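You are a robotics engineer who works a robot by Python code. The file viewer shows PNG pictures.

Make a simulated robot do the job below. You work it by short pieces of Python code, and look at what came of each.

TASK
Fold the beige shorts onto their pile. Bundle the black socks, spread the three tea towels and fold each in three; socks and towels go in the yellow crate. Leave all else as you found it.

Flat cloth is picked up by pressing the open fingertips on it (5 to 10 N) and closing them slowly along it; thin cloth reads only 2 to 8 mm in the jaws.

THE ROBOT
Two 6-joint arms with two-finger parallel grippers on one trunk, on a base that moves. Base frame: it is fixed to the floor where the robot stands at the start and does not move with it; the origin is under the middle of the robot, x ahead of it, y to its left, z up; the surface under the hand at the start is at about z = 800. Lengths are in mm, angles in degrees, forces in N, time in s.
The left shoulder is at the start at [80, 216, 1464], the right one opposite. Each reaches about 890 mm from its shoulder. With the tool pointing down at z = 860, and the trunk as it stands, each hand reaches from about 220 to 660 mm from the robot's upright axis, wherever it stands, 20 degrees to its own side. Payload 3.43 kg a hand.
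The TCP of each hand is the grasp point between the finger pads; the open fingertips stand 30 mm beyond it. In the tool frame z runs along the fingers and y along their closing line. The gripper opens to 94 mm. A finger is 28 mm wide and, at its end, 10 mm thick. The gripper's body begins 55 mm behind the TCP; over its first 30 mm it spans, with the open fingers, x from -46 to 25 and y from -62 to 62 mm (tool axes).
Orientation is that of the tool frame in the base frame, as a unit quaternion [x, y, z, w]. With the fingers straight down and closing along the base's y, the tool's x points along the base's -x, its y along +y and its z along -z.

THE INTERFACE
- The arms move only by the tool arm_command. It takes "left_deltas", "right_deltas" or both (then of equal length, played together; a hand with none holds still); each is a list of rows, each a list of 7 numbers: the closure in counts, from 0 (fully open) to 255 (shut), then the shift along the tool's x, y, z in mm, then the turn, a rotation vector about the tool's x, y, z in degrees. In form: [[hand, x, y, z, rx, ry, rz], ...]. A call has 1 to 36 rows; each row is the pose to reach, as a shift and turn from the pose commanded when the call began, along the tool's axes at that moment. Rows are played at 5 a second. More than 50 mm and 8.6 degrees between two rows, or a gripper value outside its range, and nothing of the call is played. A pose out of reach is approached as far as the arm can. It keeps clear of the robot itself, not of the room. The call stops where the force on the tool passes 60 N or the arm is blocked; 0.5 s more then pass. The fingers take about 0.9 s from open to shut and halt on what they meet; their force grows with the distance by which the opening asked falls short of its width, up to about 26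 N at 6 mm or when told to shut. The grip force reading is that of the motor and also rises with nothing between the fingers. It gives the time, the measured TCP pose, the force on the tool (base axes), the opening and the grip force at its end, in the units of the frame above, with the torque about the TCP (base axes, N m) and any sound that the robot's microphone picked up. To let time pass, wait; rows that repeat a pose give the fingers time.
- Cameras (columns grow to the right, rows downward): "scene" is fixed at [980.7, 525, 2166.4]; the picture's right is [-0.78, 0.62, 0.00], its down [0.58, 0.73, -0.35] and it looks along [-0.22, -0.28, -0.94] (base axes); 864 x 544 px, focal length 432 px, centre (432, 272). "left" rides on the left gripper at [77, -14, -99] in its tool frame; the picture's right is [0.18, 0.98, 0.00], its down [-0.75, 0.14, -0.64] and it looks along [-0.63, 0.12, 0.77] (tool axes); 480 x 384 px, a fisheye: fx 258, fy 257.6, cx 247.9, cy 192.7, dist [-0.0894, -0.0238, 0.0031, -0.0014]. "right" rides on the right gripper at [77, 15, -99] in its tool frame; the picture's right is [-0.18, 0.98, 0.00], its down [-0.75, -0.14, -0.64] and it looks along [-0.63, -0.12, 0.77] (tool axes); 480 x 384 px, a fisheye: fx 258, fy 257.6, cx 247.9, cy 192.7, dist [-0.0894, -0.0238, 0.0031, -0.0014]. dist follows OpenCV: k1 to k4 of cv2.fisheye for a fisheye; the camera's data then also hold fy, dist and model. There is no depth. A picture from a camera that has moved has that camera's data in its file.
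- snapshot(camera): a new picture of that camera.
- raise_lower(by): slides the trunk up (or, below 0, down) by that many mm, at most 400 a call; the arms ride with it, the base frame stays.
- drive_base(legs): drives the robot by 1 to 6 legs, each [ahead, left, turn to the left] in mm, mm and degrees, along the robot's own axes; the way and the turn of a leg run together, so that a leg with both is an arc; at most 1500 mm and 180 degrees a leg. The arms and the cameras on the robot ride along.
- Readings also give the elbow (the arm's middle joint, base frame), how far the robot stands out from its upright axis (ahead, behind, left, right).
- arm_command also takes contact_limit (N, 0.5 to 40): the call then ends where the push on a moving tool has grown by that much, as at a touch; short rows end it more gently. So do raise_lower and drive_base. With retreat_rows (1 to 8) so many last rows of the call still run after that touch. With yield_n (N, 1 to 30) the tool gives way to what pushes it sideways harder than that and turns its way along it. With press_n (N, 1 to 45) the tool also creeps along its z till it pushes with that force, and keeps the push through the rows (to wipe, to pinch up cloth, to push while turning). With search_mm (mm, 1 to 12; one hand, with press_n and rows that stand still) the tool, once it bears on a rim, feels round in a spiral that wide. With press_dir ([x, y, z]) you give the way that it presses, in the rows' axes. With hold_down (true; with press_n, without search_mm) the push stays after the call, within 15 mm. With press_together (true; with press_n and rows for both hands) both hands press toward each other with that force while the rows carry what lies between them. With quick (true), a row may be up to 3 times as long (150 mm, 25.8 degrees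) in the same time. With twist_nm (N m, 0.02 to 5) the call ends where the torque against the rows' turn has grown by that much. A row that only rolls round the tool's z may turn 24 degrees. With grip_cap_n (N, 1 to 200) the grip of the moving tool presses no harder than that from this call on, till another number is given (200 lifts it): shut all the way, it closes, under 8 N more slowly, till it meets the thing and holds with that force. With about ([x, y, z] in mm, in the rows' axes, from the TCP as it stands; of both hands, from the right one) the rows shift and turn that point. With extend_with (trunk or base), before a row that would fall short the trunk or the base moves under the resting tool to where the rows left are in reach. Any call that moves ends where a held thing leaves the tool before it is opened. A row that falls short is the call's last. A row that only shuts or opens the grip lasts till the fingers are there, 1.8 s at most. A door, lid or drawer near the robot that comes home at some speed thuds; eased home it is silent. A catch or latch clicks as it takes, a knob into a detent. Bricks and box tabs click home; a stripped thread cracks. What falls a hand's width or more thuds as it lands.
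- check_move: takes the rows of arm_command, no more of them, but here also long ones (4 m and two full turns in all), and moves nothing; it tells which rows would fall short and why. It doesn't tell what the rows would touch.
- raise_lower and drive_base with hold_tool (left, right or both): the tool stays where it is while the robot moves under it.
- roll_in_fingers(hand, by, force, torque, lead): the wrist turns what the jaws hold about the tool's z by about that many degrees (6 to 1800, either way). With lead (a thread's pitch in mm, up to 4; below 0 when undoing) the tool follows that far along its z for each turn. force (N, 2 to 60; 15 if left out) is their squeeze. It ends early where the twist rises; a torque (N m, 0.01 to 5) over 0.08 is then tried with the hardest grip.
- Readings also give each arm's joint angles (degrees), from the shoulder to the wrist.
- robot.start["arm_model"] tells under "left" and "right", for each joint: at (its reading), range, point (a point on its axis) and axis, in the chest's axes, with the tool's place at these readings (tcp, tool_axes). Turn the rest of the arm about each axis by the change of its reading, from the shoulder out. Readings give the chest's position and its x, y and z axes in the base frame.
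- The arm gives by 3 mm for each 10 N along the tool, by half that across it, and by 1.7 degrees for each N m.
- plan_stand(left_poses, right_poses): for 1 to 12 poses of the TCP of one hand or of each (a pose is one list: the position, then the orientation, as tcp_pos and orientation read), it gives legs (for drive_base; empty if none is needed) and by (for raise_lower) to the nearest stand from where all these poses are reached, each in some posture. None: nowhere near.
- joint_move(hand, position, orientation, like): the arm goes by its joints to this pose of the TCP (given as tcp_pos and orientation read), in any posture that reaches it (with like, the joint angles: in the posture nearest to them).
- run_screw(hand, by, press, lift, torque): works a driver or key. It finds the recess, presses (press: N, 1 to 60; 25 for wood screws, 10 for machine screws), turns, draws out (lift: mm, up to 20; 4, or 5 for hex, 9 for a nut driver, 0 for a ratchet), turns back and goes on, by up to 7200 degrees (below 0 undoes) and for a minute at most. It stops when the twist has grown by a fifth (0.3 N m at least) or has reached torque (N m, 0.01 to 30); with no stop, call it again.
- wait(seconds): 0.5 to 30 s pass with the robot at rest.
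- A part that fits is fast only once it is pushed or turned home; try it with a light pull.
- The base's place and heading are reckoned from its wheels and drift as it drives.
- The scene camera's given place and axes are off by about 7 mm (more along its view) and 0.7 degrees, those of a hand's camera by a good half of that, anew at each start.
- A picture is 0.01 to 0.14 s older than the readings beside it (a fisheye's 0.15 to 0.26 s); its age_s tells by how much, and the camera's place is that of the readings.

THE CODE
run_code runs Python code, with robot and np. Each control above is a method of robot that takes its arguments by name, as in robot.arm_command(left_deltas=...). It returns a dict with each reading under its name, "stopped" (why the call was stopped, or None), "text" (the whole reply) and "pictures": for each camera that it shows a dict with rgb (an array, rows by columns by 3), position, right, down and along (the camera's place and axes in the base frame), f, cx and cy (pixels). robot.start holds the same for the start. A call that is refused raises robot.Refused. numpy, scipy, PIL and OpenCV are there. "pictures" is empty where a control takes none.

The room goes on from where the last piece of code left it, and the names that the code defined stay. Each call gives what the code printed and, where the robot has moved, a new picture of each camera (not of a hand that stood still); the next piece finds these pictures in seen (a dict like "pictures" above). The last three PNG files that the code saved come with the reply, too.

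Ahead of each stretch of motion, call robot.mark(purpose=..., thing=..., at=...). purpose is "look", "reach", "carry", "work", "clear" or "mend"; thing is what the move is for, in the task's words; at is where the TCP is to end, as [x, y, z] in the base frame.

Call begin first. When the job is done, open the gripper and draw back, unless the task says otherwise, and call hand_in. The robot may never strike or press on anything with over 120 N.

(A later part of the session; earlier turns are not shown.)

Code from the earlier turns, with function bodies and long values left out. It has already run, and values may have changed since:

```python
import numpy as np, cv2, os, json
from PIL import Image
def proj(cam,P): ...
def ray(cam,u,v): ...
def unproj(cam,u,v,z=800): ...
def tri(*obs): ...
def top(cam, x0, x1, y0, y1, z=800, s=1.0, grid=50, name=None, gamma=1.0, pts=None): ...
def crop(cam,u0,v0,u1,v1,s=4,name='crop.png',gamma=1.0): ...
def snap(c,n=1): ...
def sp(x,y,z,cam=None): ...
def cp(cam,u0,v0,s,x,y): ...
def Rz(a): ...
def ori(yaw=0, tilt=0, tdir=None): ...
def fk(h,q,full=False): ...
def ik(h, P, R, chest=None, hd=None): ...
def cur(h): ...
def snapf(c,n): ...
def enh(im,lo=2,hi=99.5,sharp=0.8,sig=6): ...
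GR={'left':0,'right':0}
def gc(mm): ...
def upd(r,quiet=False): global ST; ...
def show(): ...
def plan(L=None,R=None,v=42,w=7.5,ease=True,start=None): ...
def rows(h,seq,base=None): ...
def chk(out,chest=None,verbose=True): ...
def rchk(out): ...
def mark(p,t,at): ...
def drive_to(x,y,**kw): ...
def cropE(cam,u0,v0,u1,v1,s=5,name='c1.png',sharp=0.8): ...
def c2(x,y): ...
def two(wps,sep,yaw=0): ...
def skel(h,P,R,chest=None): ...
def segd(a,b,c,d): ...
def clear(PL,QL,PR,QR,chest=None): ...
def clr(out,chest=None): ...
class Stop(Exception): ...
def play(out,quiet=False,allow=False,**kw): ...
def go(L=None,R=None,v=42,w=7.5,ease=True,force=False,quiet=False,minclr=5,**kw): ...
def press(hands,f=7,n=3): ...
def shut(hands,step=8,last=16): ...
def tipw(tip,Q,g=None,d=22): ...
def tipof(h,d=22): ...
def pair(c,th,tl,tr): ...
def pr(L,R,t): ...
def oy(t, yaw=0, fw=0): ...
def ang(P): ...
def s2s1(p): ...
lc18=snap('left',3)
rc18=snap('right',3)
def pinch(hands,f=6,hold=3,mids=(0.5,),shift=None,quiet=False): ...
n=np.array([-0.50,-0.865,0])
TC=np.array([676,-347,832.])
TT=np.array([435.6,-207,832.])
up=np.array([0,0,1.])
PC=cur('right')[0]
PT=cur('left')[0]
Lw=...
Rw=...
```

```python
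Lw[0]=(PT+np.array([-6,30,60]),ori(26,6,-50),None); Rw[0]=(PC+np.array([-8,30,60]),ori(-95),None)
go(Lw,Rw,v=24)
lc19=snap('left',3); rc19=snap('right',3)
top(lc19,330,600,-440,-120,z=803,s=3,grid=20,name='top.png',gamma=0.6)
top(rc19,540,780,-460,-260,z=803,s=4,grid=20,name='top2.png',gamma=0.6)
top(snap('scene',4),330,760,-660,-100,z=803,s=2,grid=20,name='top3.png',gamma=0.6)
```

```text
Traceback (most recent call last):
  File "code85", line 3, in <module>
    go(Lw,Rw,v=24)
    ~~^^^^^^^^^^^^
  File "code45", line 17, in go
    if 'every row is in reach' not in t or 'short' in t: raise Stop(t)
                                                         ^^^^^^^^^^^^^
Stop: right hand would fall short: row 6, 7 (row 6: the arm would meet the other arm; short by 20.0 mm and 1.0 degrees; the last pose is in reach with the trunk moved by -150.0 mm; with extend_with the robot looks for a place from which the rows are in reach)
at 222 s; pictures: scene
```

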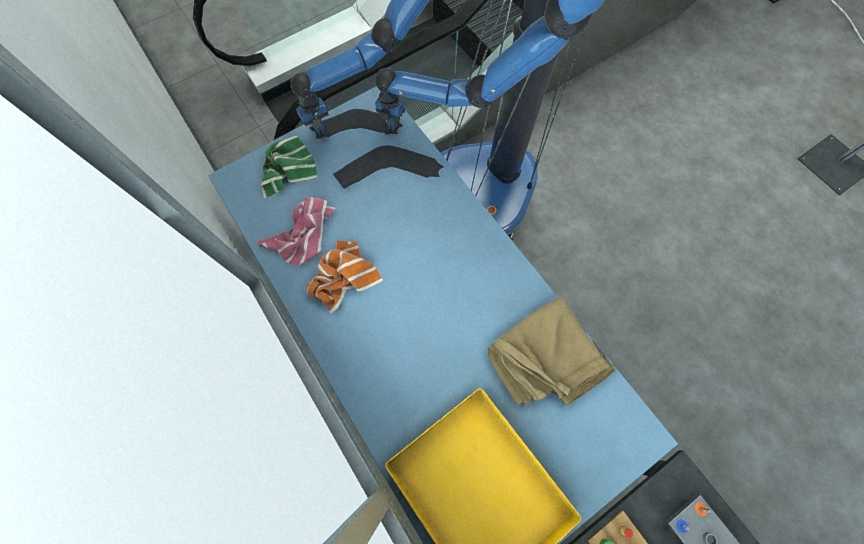

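```python
Lw=[tipw(PT+np.array([-6,30,30]),ori(26,14,-60),None,30),tipw(TT+112*n+98*up,ori(29,24,-55),None,30),tipw(TT+60*n+45*up,ori(29,14,-55),None,30),tipw(TT+12*n-8*up,ori(29,3,-55),None,30)]
out=plan(Lw,Rw,v=24)
print(chk(out),clr(out),[clear(a[0],a[1],b[0],b[1])[0] for a,b in zip(out['left'],out['right'])]); t=rchk(out)['text']
if 'short' not in t:
    play(out)
    lc19=snap('left',3); rc19=snap('right',3)
    top(lc19,330,600,-440,-120,z=803,s=3,grid=20,name='top.png',gamma=0.6)
    top(rc19,540,780,-460,-260,z=803,s=4,grid=20,name='top2.png',gamma=0.6)
    top(snap('scene',4),330,760,-660,-100,z=803,s=2,grid=20,name='top3.png',gamma=0.6)
```

```text
True ((20, 'fore', 'fore'), 0) [20, 28, 40, 48, 40, 37, 42, 51, 61, 67, 75, 87, 100, 101, 97, 95]
check(16 rows): every row is in reach
t=225.5 stop=None base=[43.9, -237.8, -0.3] chestz=1388
  L [ 429.3 -215.7  852.4] z=[ 0.03 -0.04 -1.  ] y=[-0.48  0.88 -0.05] F=[-0.3, 0.4, 1.3] gap=3.9 gf=8.9 q=[ -31    0    0  103    1 -100   60]
  R [ 671.  -357.8  851.3] z=[-0.01  0.   -1.  ] y=[ 1.   -0.04 -0.01] F=[0.2, -0.6, 1.5] gap=4.3 gf=4.4 q=[-10  37   0  48   0 -85 102]
  > left joints allow a turn about the tool's z of: [230.0, -110.0] | right joints allow a turn about the tool's z of: [70.0, -270.0] | stops so far: 1
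at 226 s; pictures: scene, right, left, top.png, top2.png, top3.png
```

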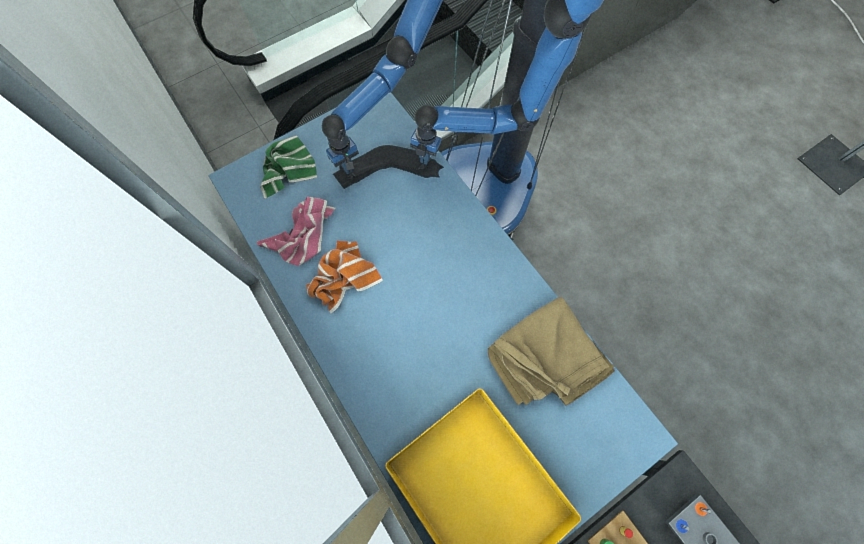

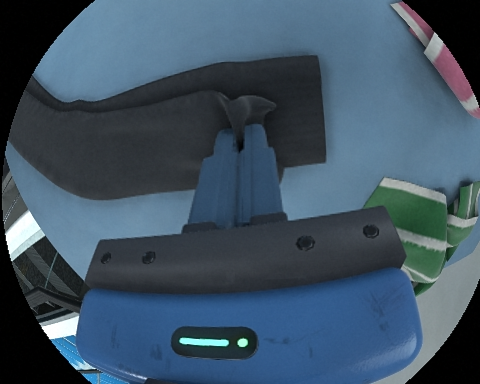

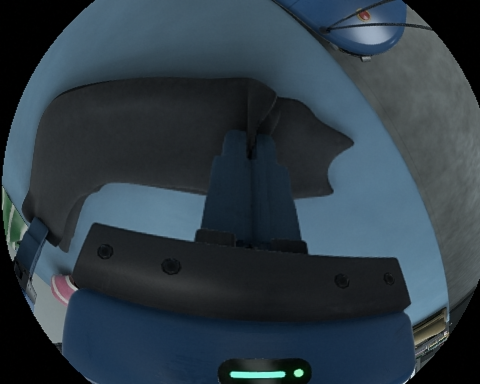

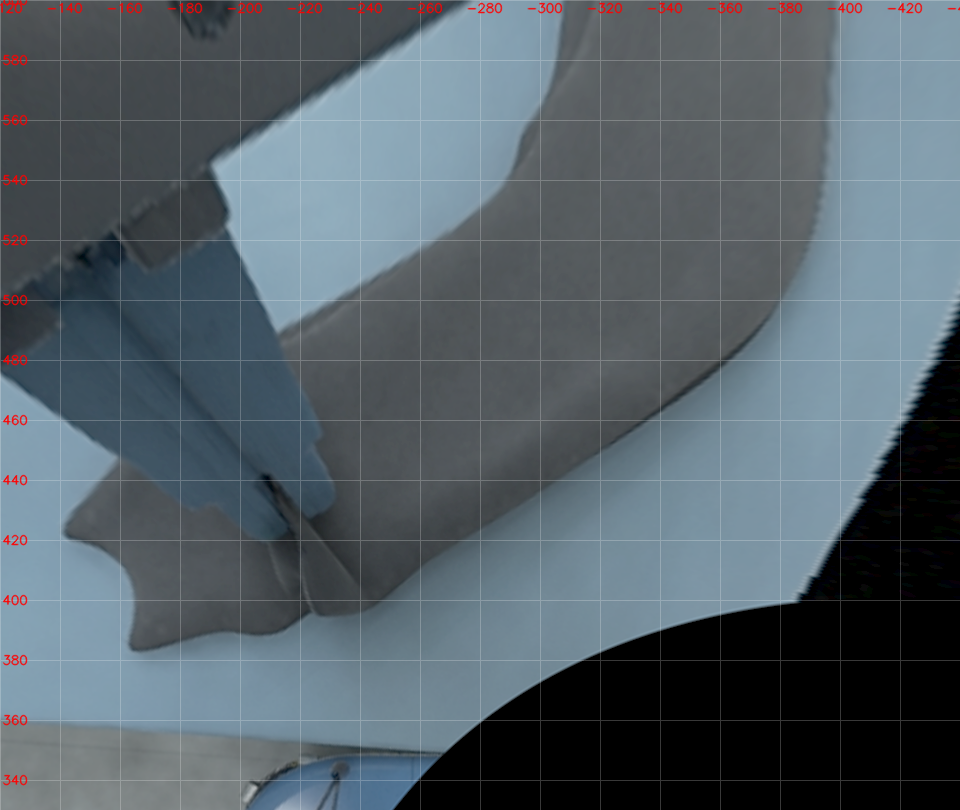

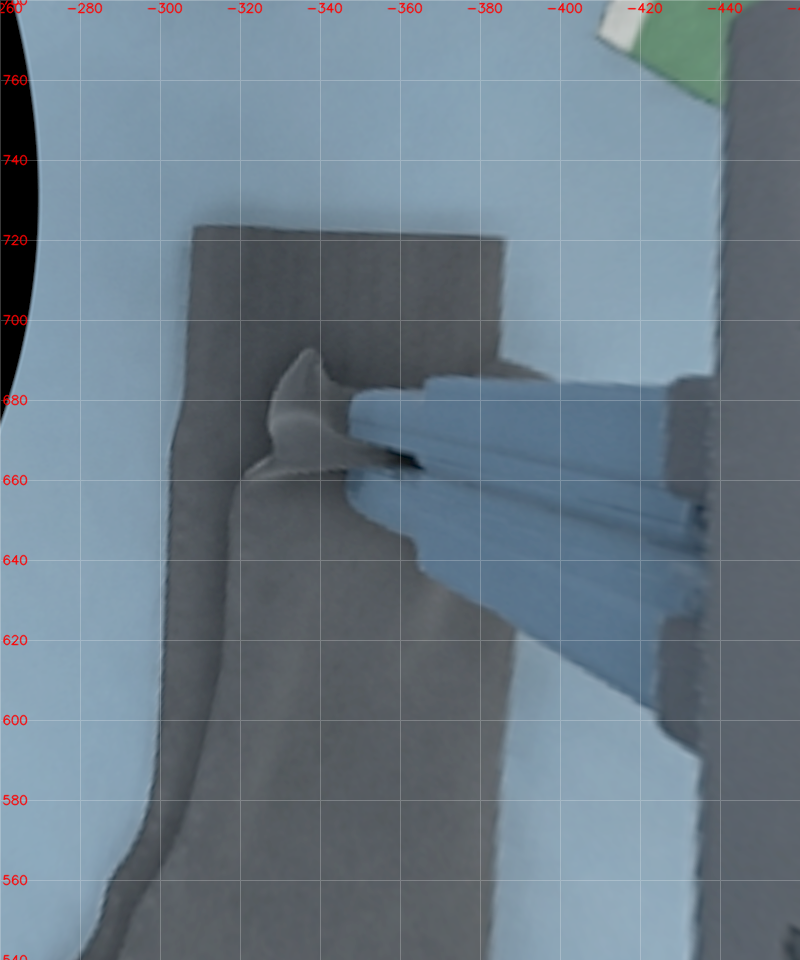

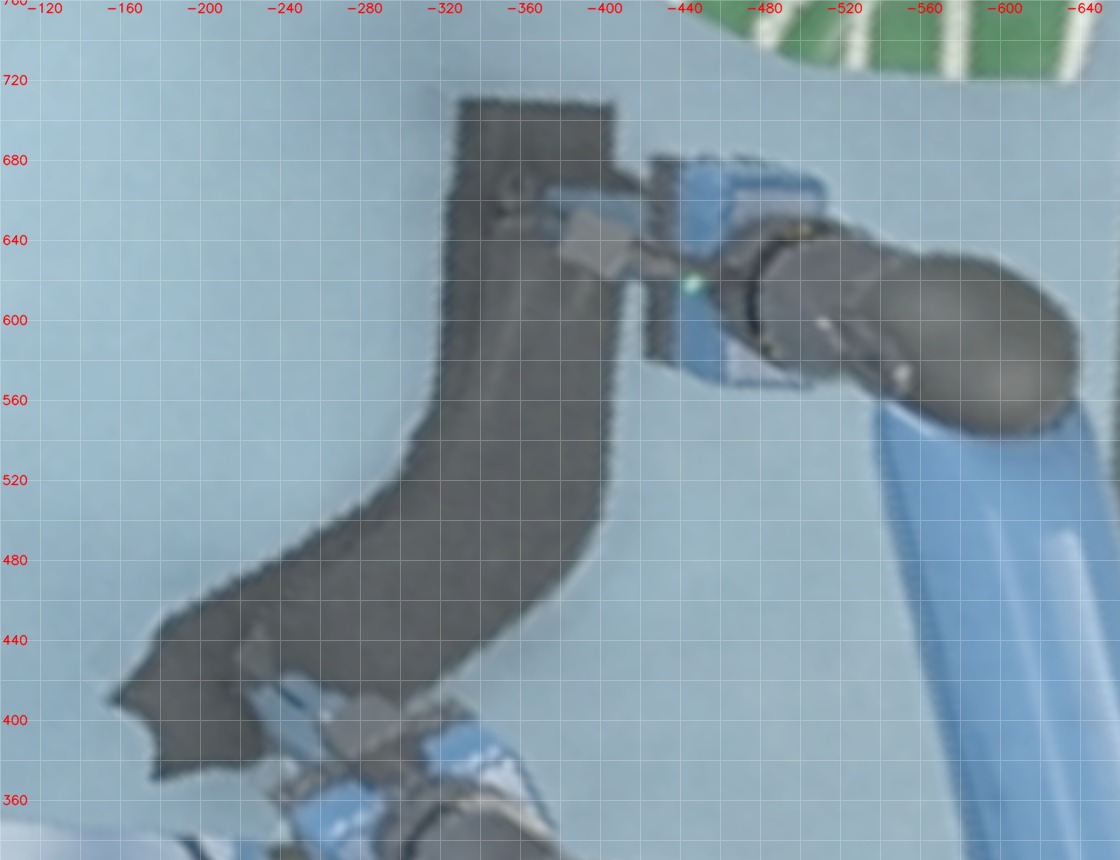

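```python
mark('carry','black socks',[680,-346,836])
go(L=[([434,-203,836],ori(29),None)],R=[([680,-346,836],ori(-92),None)],v=10,quiet=True)
mark('clear','black socks',[690,-346,900])
go(L=[([429,-194,836],None,40)],R=[([690,-346,836],None,40)],v=5,ease=False,quiet=True)
go(L=[([429,-194,870],None,None),([425,-185,905],ori(30,3,0),None)],R=[([690,-346,870],None,None),([700,-350,930],None,None)],v=30)
lc19=snap('left',3); rc19=snap('right',3)
top(lc19,330,600,-440,-120,z=805,s=3,grid=20,name='top.png',gamma=0.6)
top(rc19,500,780,-460,-260,z=805,s=3.5,grid=20,name='top2.png',gamma=0.6)
```

```text
t=229.3 stop=None base=[43.9, -237.8, -0.3] chestz=1388
  L [ 425.5 -184.9  904.3] z=[ 0.05 -0.   -1.  ] y=[-0.5   0.87 -0.02] F=[-1.4, 2.0, 0.6] gap=39.8 gf=0.1 q=[ -28   -2    0  114   -1 -110   58]
  R [ 700.3 -349.7  929.4] z=[-0. -0. -1.] y=[ 1.   -0.03 -0.  ] F=[1.4, 1.4, -0.2] gap=40.4 gf=0.1 q=[-11  42   0  53   0 -95 102]
  > left joints allow a turn about the tool's z of: [230.0, -110.0] | right joints allow a turn about the tool's z of: [70.0, -270.0] | stops so far: 1
at 229 s; pictures: scene, right, left, top.png, top2.png
```

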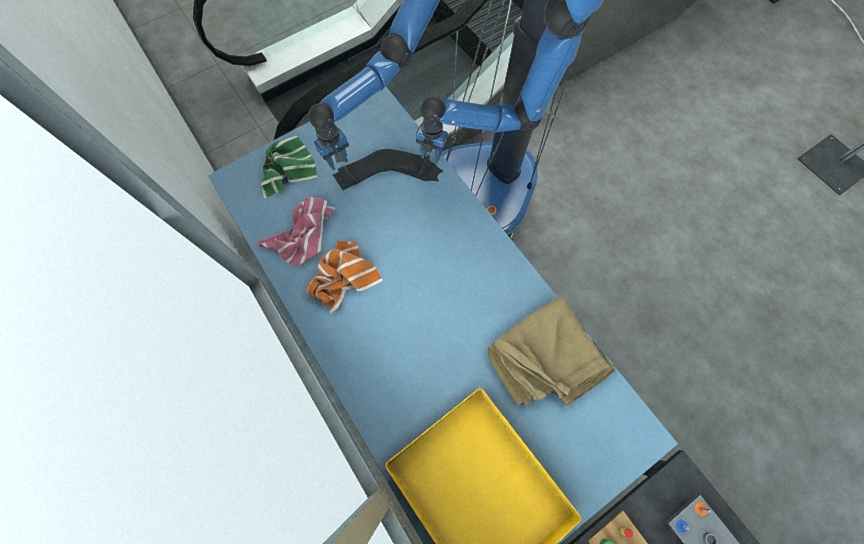

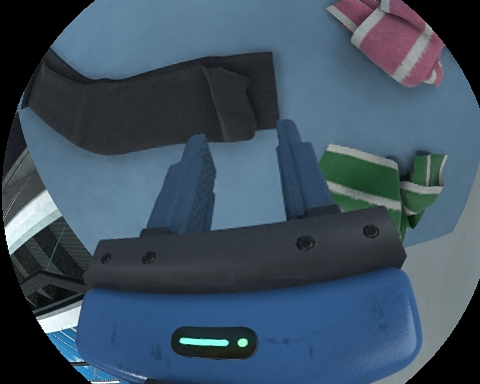

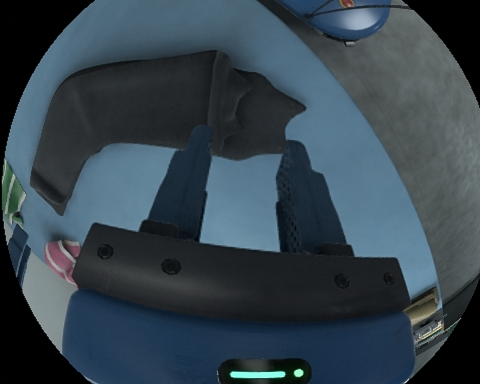

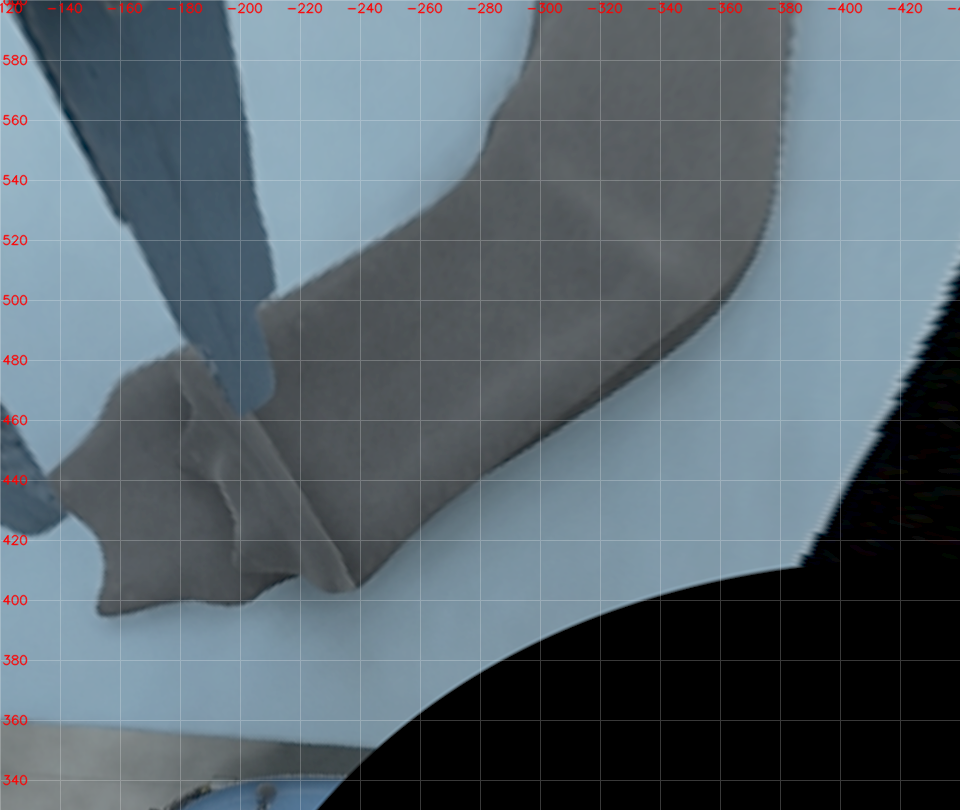

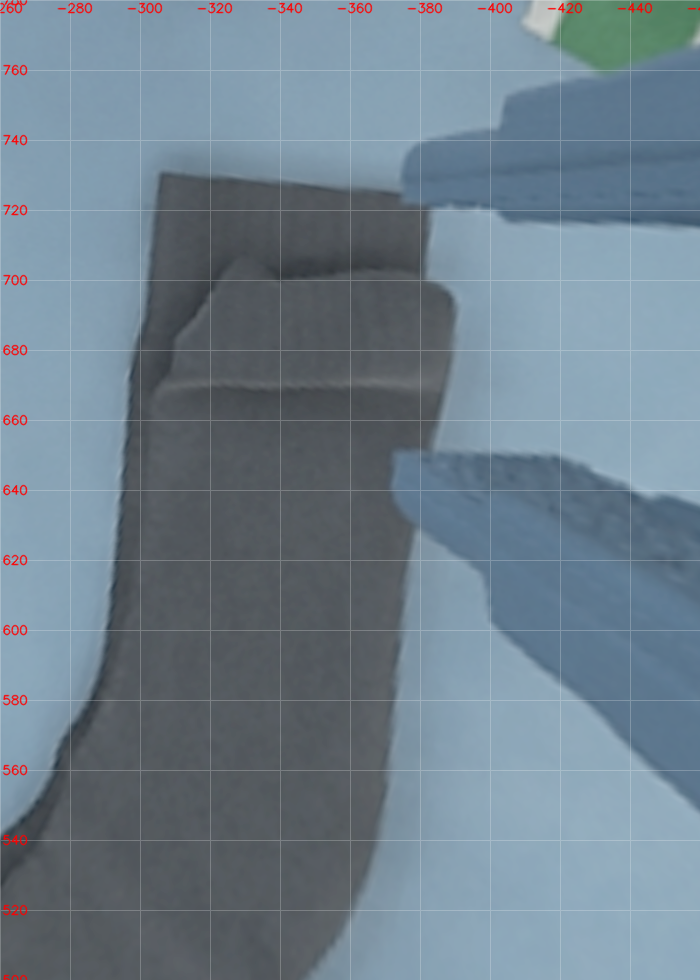

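```python
mark('reach','black socks',[438,-205,838])
go(L=[([470,-70,935],ori(15,5,0),50),([520,30,950],ori(0,8,0),60),([530,50,955],ori(0,8,0),60)],
   R=[([600,-320,930],ori(-30,3,0),55),([450,-225,895],ori(28),62),([438,-205,840],ori(33),62)],v=[42,42,22],w=8)
cropE(snap('right',2),40,20,440,260,3,'c1.png',0.6)
```

```text
t=233.7 stop=None base=[43.9, -237.8, -0.3] chestz=1388
  L [529.5  50.3 955.4] z=[ 0.14  0.   -0.99] y=[-0.01  1.    0.  ] F=[-1.8, 0.5, 0.8] gap=59.8 gf=0.0 q=[  11    8    0  111    1 -112  -10]
  R [ 438.  -205.7  839. ] z=[ 0. -0. -1.] y=[-0.55  0.84 -0.  ] F=[1.4, -0.1, 1.6] gap=61.4 gf=0.0 q=[-38   8   0  91   0 -99   5]
  > left joints allow a turn about the tool's z of: [160.0, -180.0] | right joints allow a turn about the tool's z of: [160.0, -170.0] | stops so far: 1
at 234 s; pictures: scene, right, left, c1.png
```

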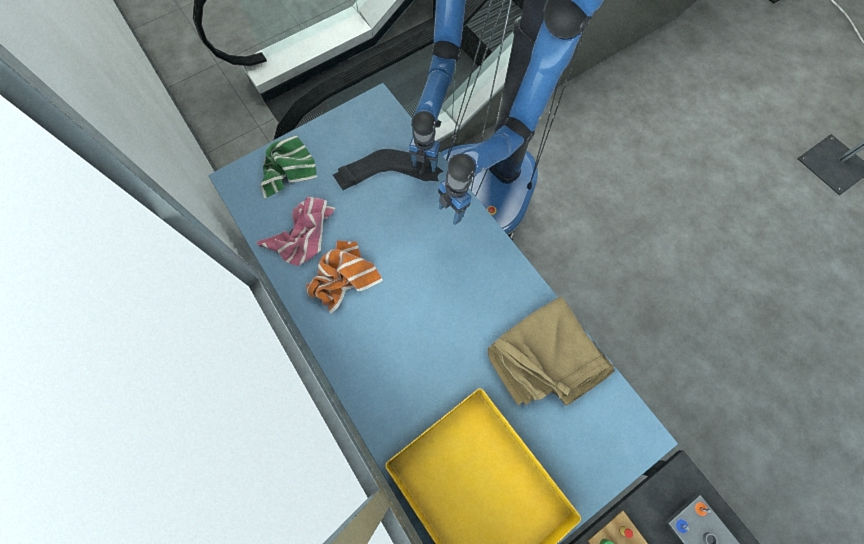

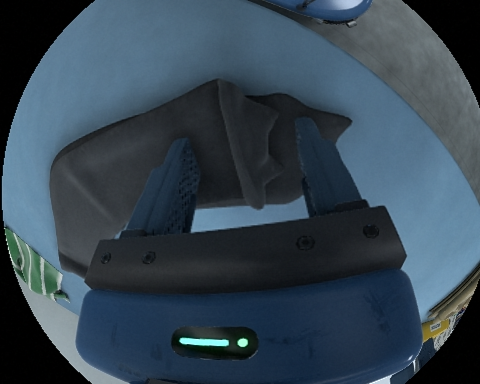

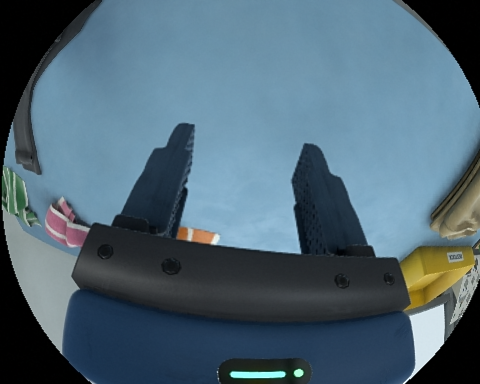

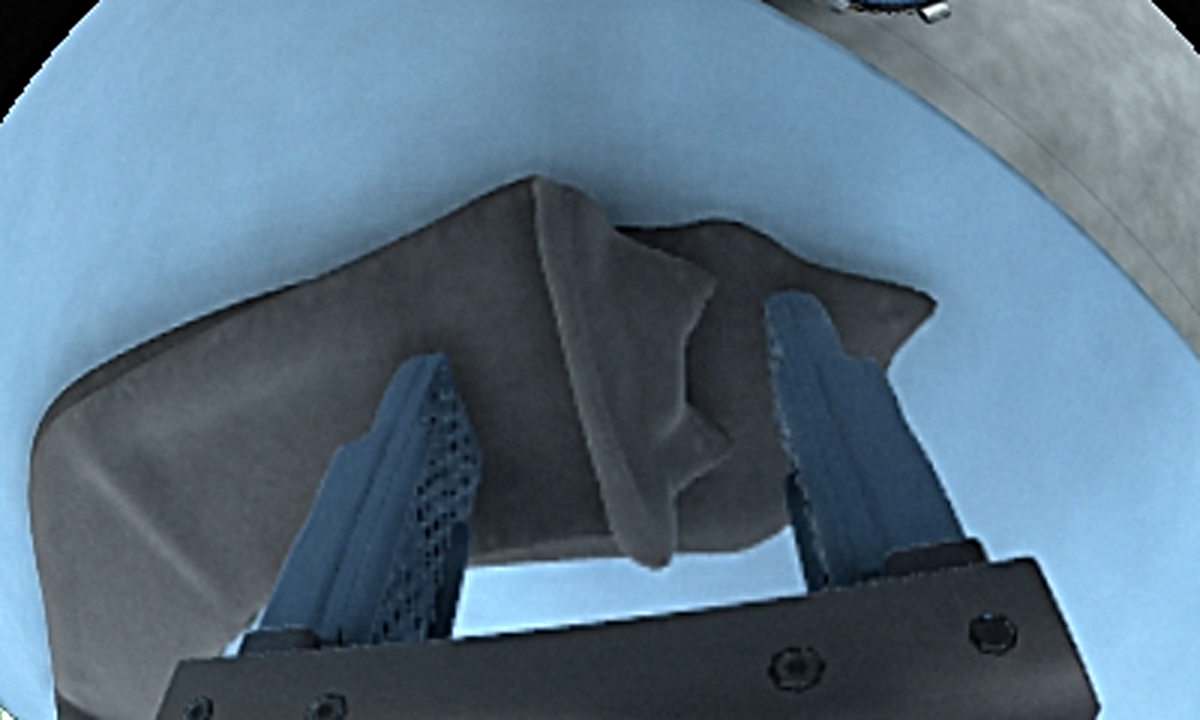

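```python
pinch(['right'],7,hold=4,shift={'right':(10,-15)})
mark('work','black socks',[475,-243,895])
go(R=[([470,-240,890],ori(40,12,-50),None)],v=20)
cropE(snap('right',2),40,20,440,260,3,'c1.png',0.6); cropE(snap('left',2),0,0,200,200,4,'c2.png',0.6)
cropE(snap('scene',3),320,110,470,210,7,'c3.png',0.6)
```

```text
t=236.6 stop=None base=[43.9, -237.7, -0.3] chestz=1388
  L [529.1  50.3 955.5] z=[ 0.14  0.   -0.99] y=[-0.01  1.    0.  ] F=[-1.7, 0.5, 0.7] gap=59.8 gf=0.2 q=[  11    8    0  111    1 -112  -10]
  R [ 447.5 -221.2  834.6] z=[ 0. -0. -1.] y=[-0.54  0.84 -0.  ] F=[-0.3, 0.2, 4.1] gap=7.4 gf=13.2 q=[-36   7   0  90   0 -98   2]
  > right joints allow a turn about the tool's z of: [170.0, -170.0] | stops so far: 1
t=238.0 stop=None base=[43.9, -237.8, -0.3] chestz=1388
  L [529.3  50.1 955.5] z=[ 0.14  0.   -0.99] y=[-0.01  1.    0.  ] F=[-1.8, 0.5, 0.9] gap=59.8 gf=0.1 q=[  11    8    0  111    1 -112  -10]
  R [ 470.1 -239.3  889.1] z=[ 0.13 -0.16 -0.98] y=[-0.63  0.75 -0.21] F=[-1.1, -0.1, -1.3] gap=7.3 gf=13.0 q=[ -38    9    0   98  -12 -106   -6]
  > right joints allow a turn about the tool's z of: [170.0, -160.0] | stops so far: 1
at 238 s; pictures: scene, right, c1.png, c2.png, c3.png
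```

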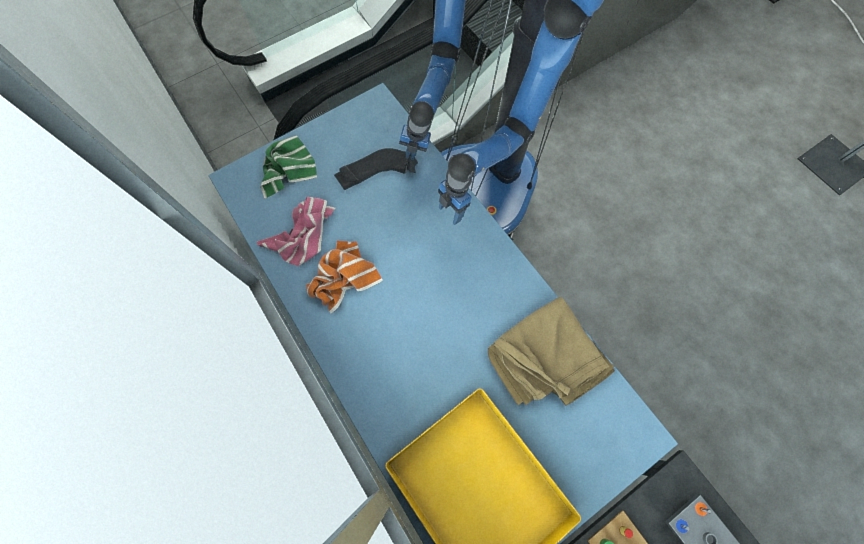

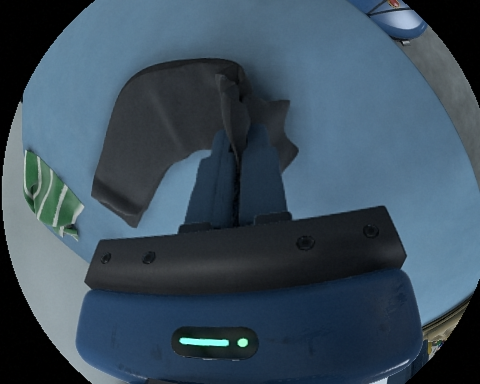

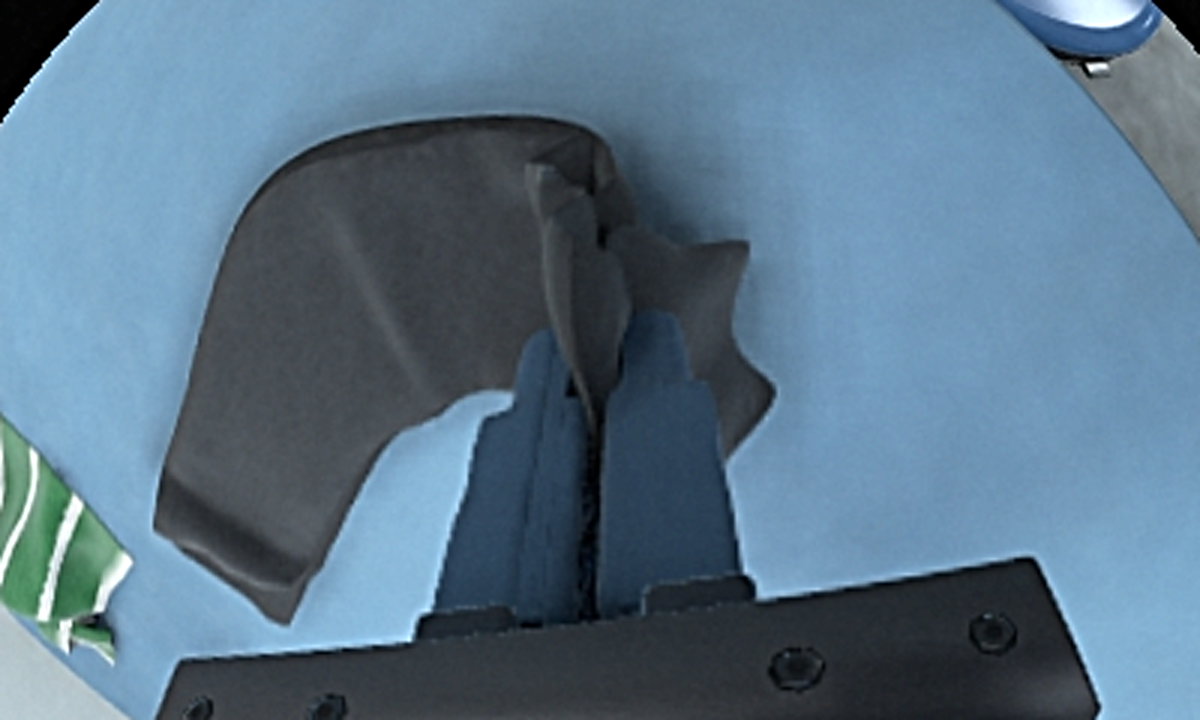

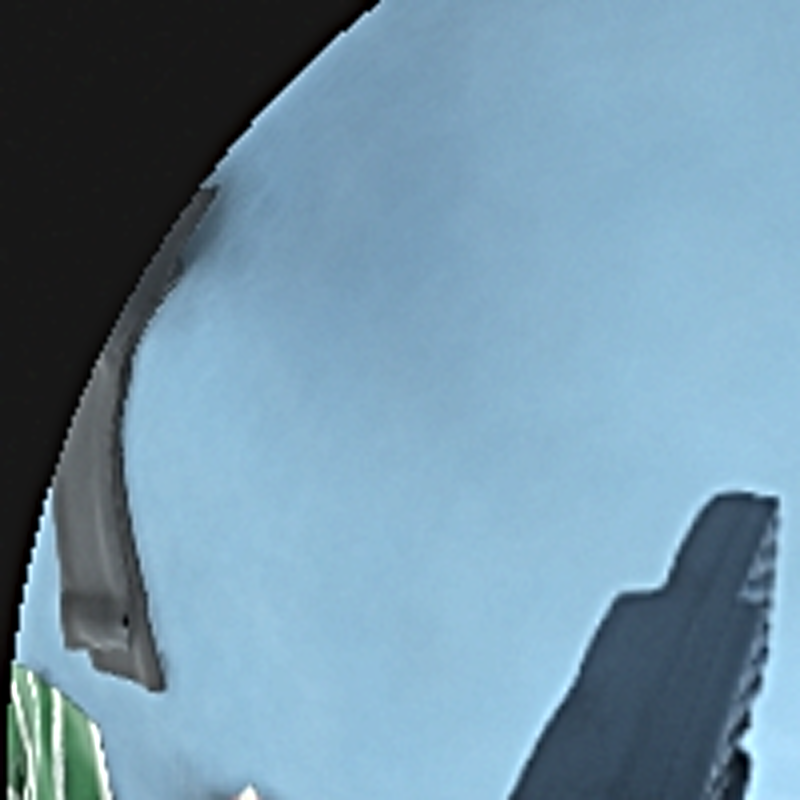

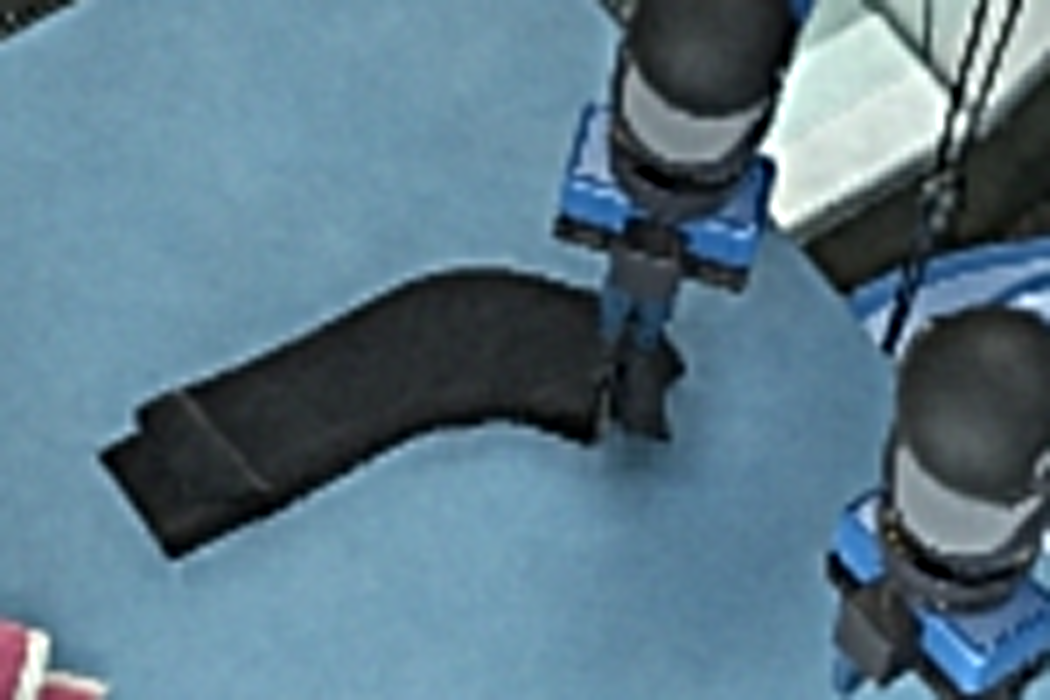

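```python
show()
```

```text
t=238.0 stop=None base=[43.9, -237.8, -0.3] chestz=1388
  L [529.3  50.1 955.5] z=[ 0.14  0.   -0.99] y=[-0.01  1.    0.  ] F=[-1.8, 0.5, 0.9] gap=59.8 gf=0.1 q=[  11    8    0  111    1 -112  -10]
  R [ 470.1 -239.3  889.1] z=[ 0.13 -0.16 -0.98] y=[-0.63  0.75 -0.21] F=[-1.1, -0.1, -1.3] gap=7.3 gf=13.0 q=[ -38    9    0   98  -12 -106   -6]
  > right joints allow a turn about the tool's z of: [170.0, -160.0] | stops so far: 1
at 238 s; pictures: none, as the robot has not moved
```

```python
s=snap('scene',4); r=snap('right',3)
top(s,330,900,-560,-50,z=810,s=1.8,name='a.png',gamma=0.6)
Image.fromarray(cv2.resize((255*(r['rgb']/255.)**0.6).astype(np.uint8),None,fx=2,fy=2,interpolation=cv2.INTER_CUBIC)).save('b.png')
Image.fromarray(cv2.resize(s['rgb'],None,fx=1.6,fy=1.6,interpolation=cv2.INTER_CUBIC)).save('c.png')
```

```text
at 238 s; pictures: a.png, b.png, c.png
```

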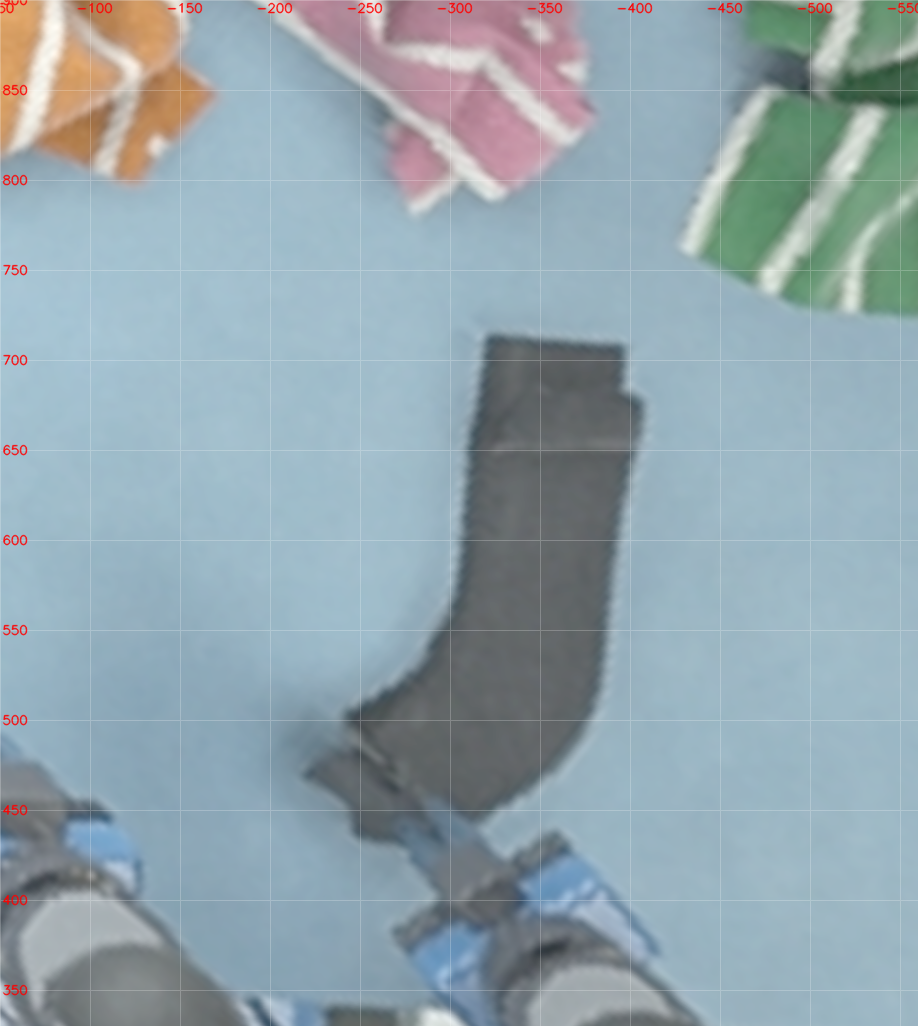

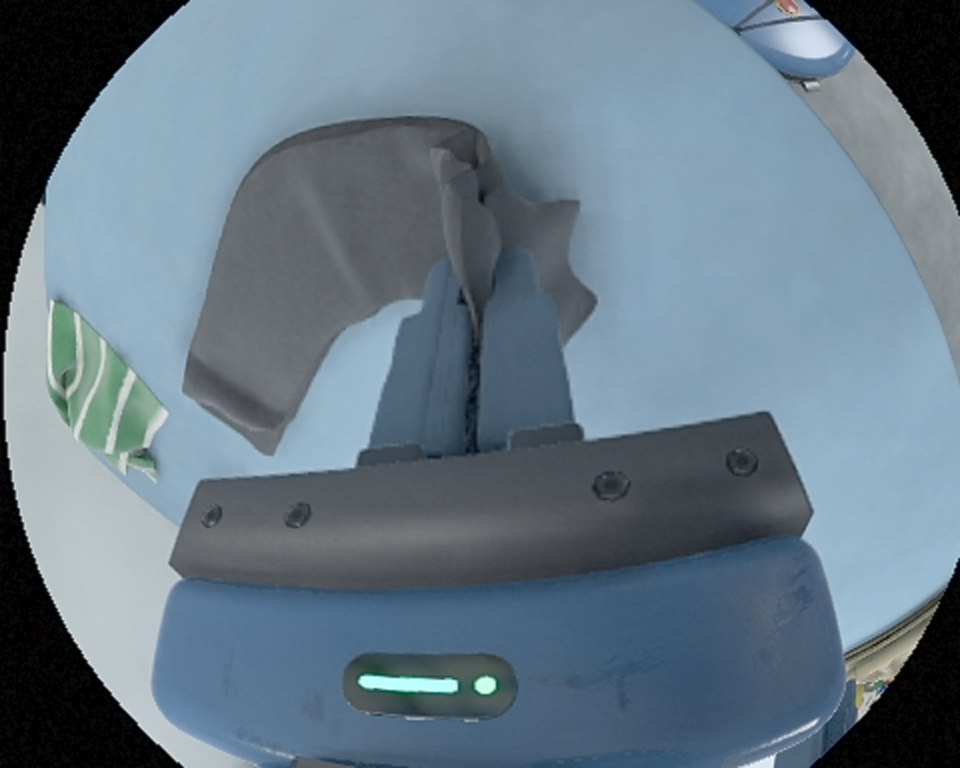

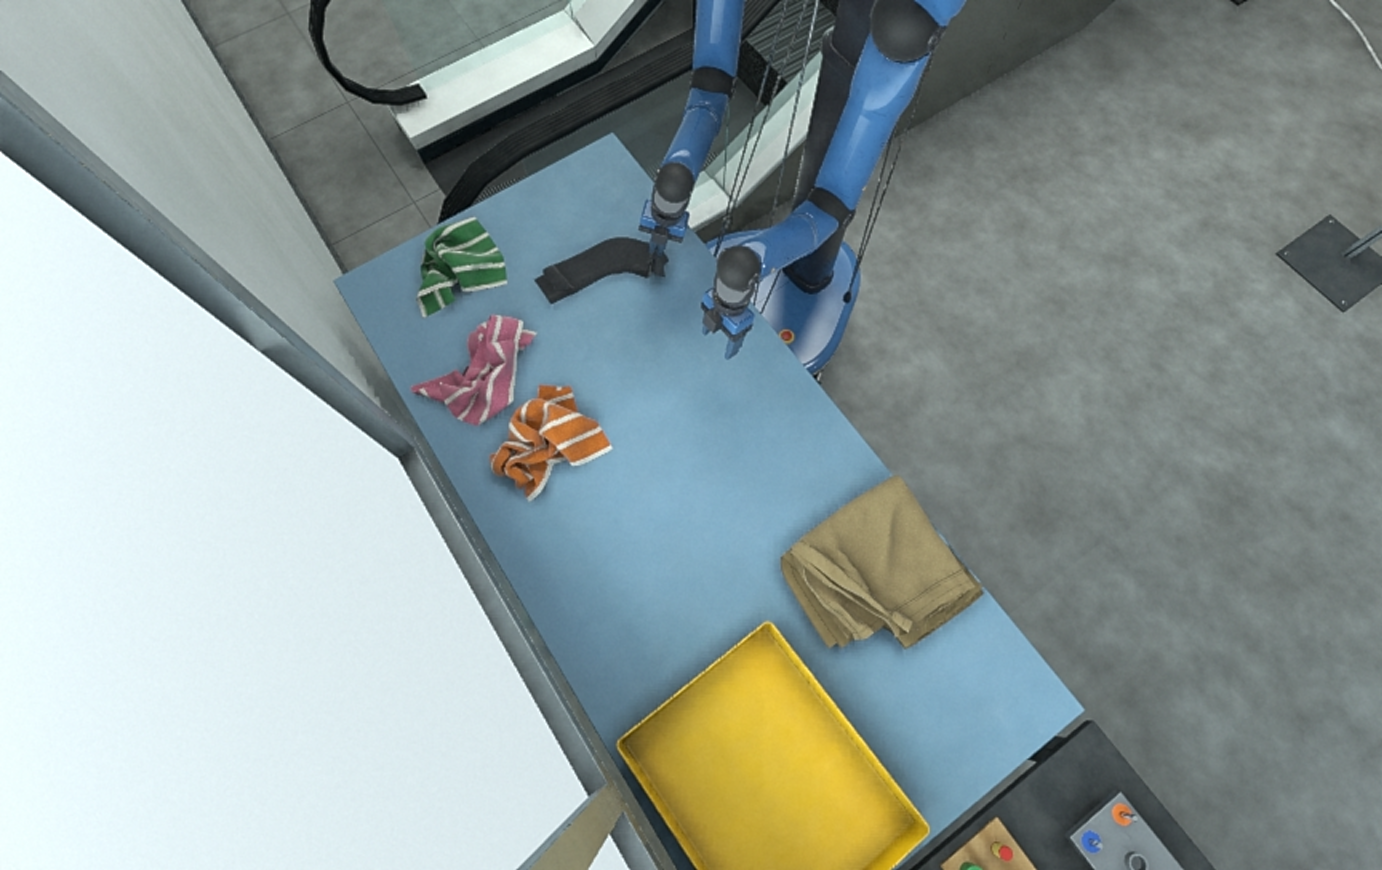

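```python
wp=[tipw((520,-272,897),ori(55,5,-40)),tipw((575,-310,880),ori(72,0,0)),tipw((628,-334,832),ori(85,10,175))]
o=plan(R=wp,v=22,w=6); print(len(o['right']),chk(o),clr(o))
mark('work','black socks',wp[-1][0])
go(R=wp,v=22,w=6)
s=snap('scene',4); r=snap('right',3)
top(s,330,900,-560,-50,z=810,s=1.8,name='a.png',gamma=0.6)
Image.fromarray(cv2.resize((255*(r['rgb']/255.)**0.6).astype(np.uint8),None,fx=2,fy=2,interpolation=cv2.INTER_CUBIC)).save('b.png')
```

```text
12 True ((149, 'fore', 'fore'), 0)
t=241.0 stop=None base=[43.9, -237.8, -0.3] chestz=1388
  L [529.4  50.1 955.4] z=[ 0.14  0.   -0.99] y=[-0.01  1.    0.  ] F=[-1.9, 0.6, 0.8] gap=59.8 gf=0.1 q=[  11    8    0  111    1 -112  -10]
  R [ 632.  -334.7  853.4] z=[-0.17  0.02 -0.98] y=[-0.98  0.09  0.17] F=[-1.0, 0.5, -1.1] gap=7.3 gf=13.2 q=[-12  37   0  48   3 -94 -73]
  > right joints allow a turn about the tool's z of: [240.0, -100.0] | stops so far: 1
at 241 s; pictures: scene, right, a.png, b.png
```

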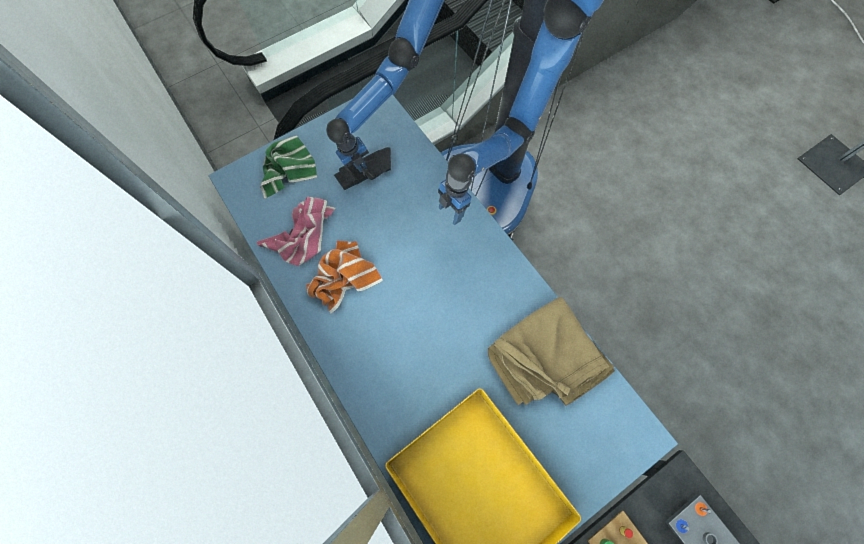

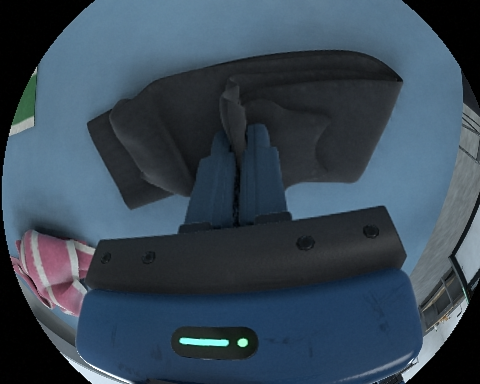

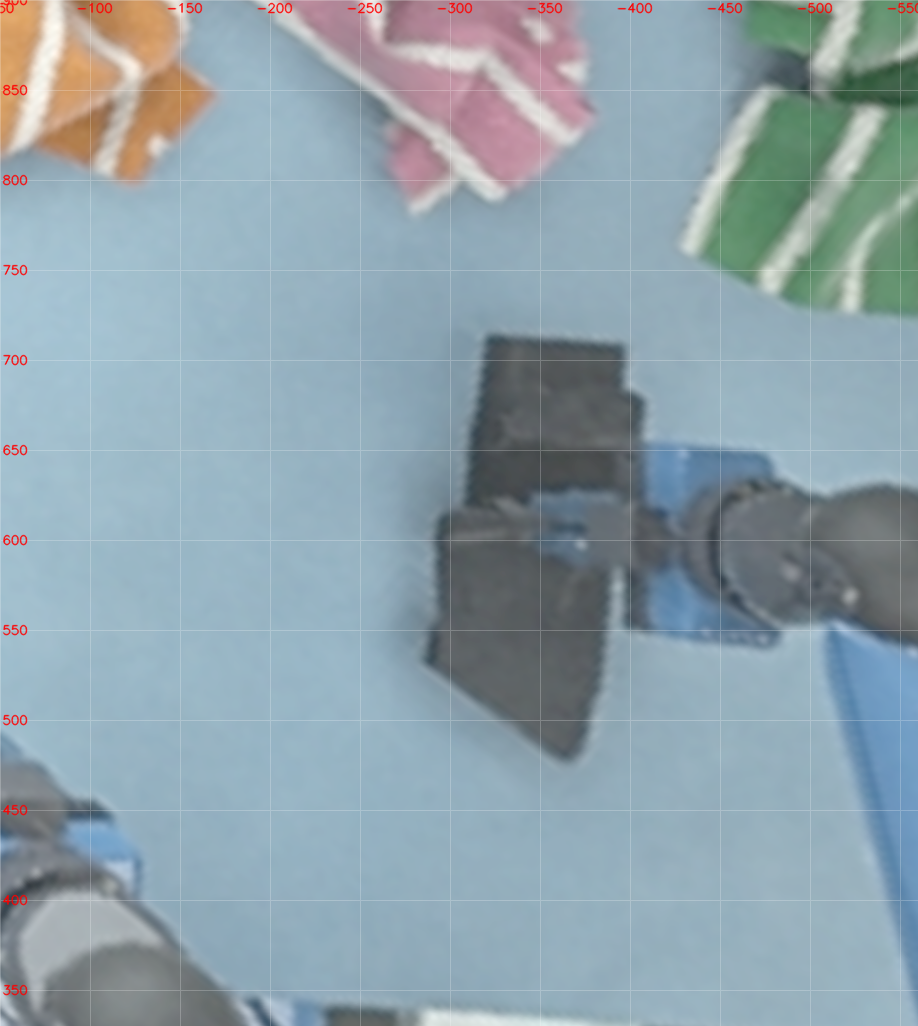

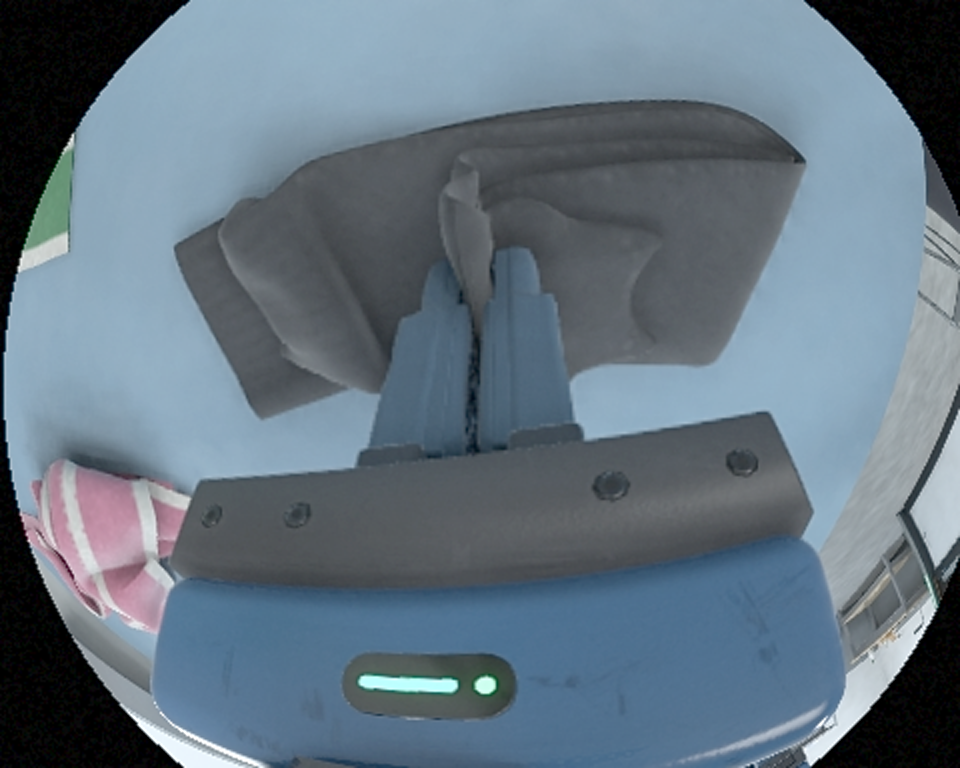

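```python
P,Q=cur('right')
mark('clear','black socks',(636,-335,905))
go(R=[(P+[0,0,-6],None,22),(P+[2,0,12],None,34),((636,-336,905),ori(85,8,175),60)],v=22,ease=False,quiet=True)
mark('reach','black socks',(722,-336,905))
drive_to(130,-237.8)
s=snap('scene',4); r=snap('right',3)
top(s,400,900,-520,-150,z=805,s=2,name='a.png',gamma=0.6)
top(r,400,900,-520,-150,z=805,s=2,name='b.png',gamma=0.6)
Image.fromarray(cv2.resize((255*(r['rgb']/255.)**0.6).astype(np.uint8),None,fx=2,fy=2,interpolation=cv2.INTER_CUBIC)).save('c.png')
```

```text
t=244.2 stop=None base=[123.3, -238.3, -0.6] chestz=1388
  L [613.6  49.8 954.9] z=[ 0.14  0.   -0.99] y=[-0.  1.  0.] F=[-1.0, 0.9, 1.5] gap=59.8 gf=0.0 q=[  11    8    0  111    1 -112  -10]
  R [ 719.  -336.6  904.1] z=[-0.14  0.01 -0.99] y=[-0.99  0.09  0.14] F=[-0.5, -1.2, 1.3] gap=59.8 gf=0.1 q=[ -12   35    0   61    2 -104  -73]
  > stops so far: 1
at 244 s; pictures: scene, right, left, a.png, b.png, c.png
```

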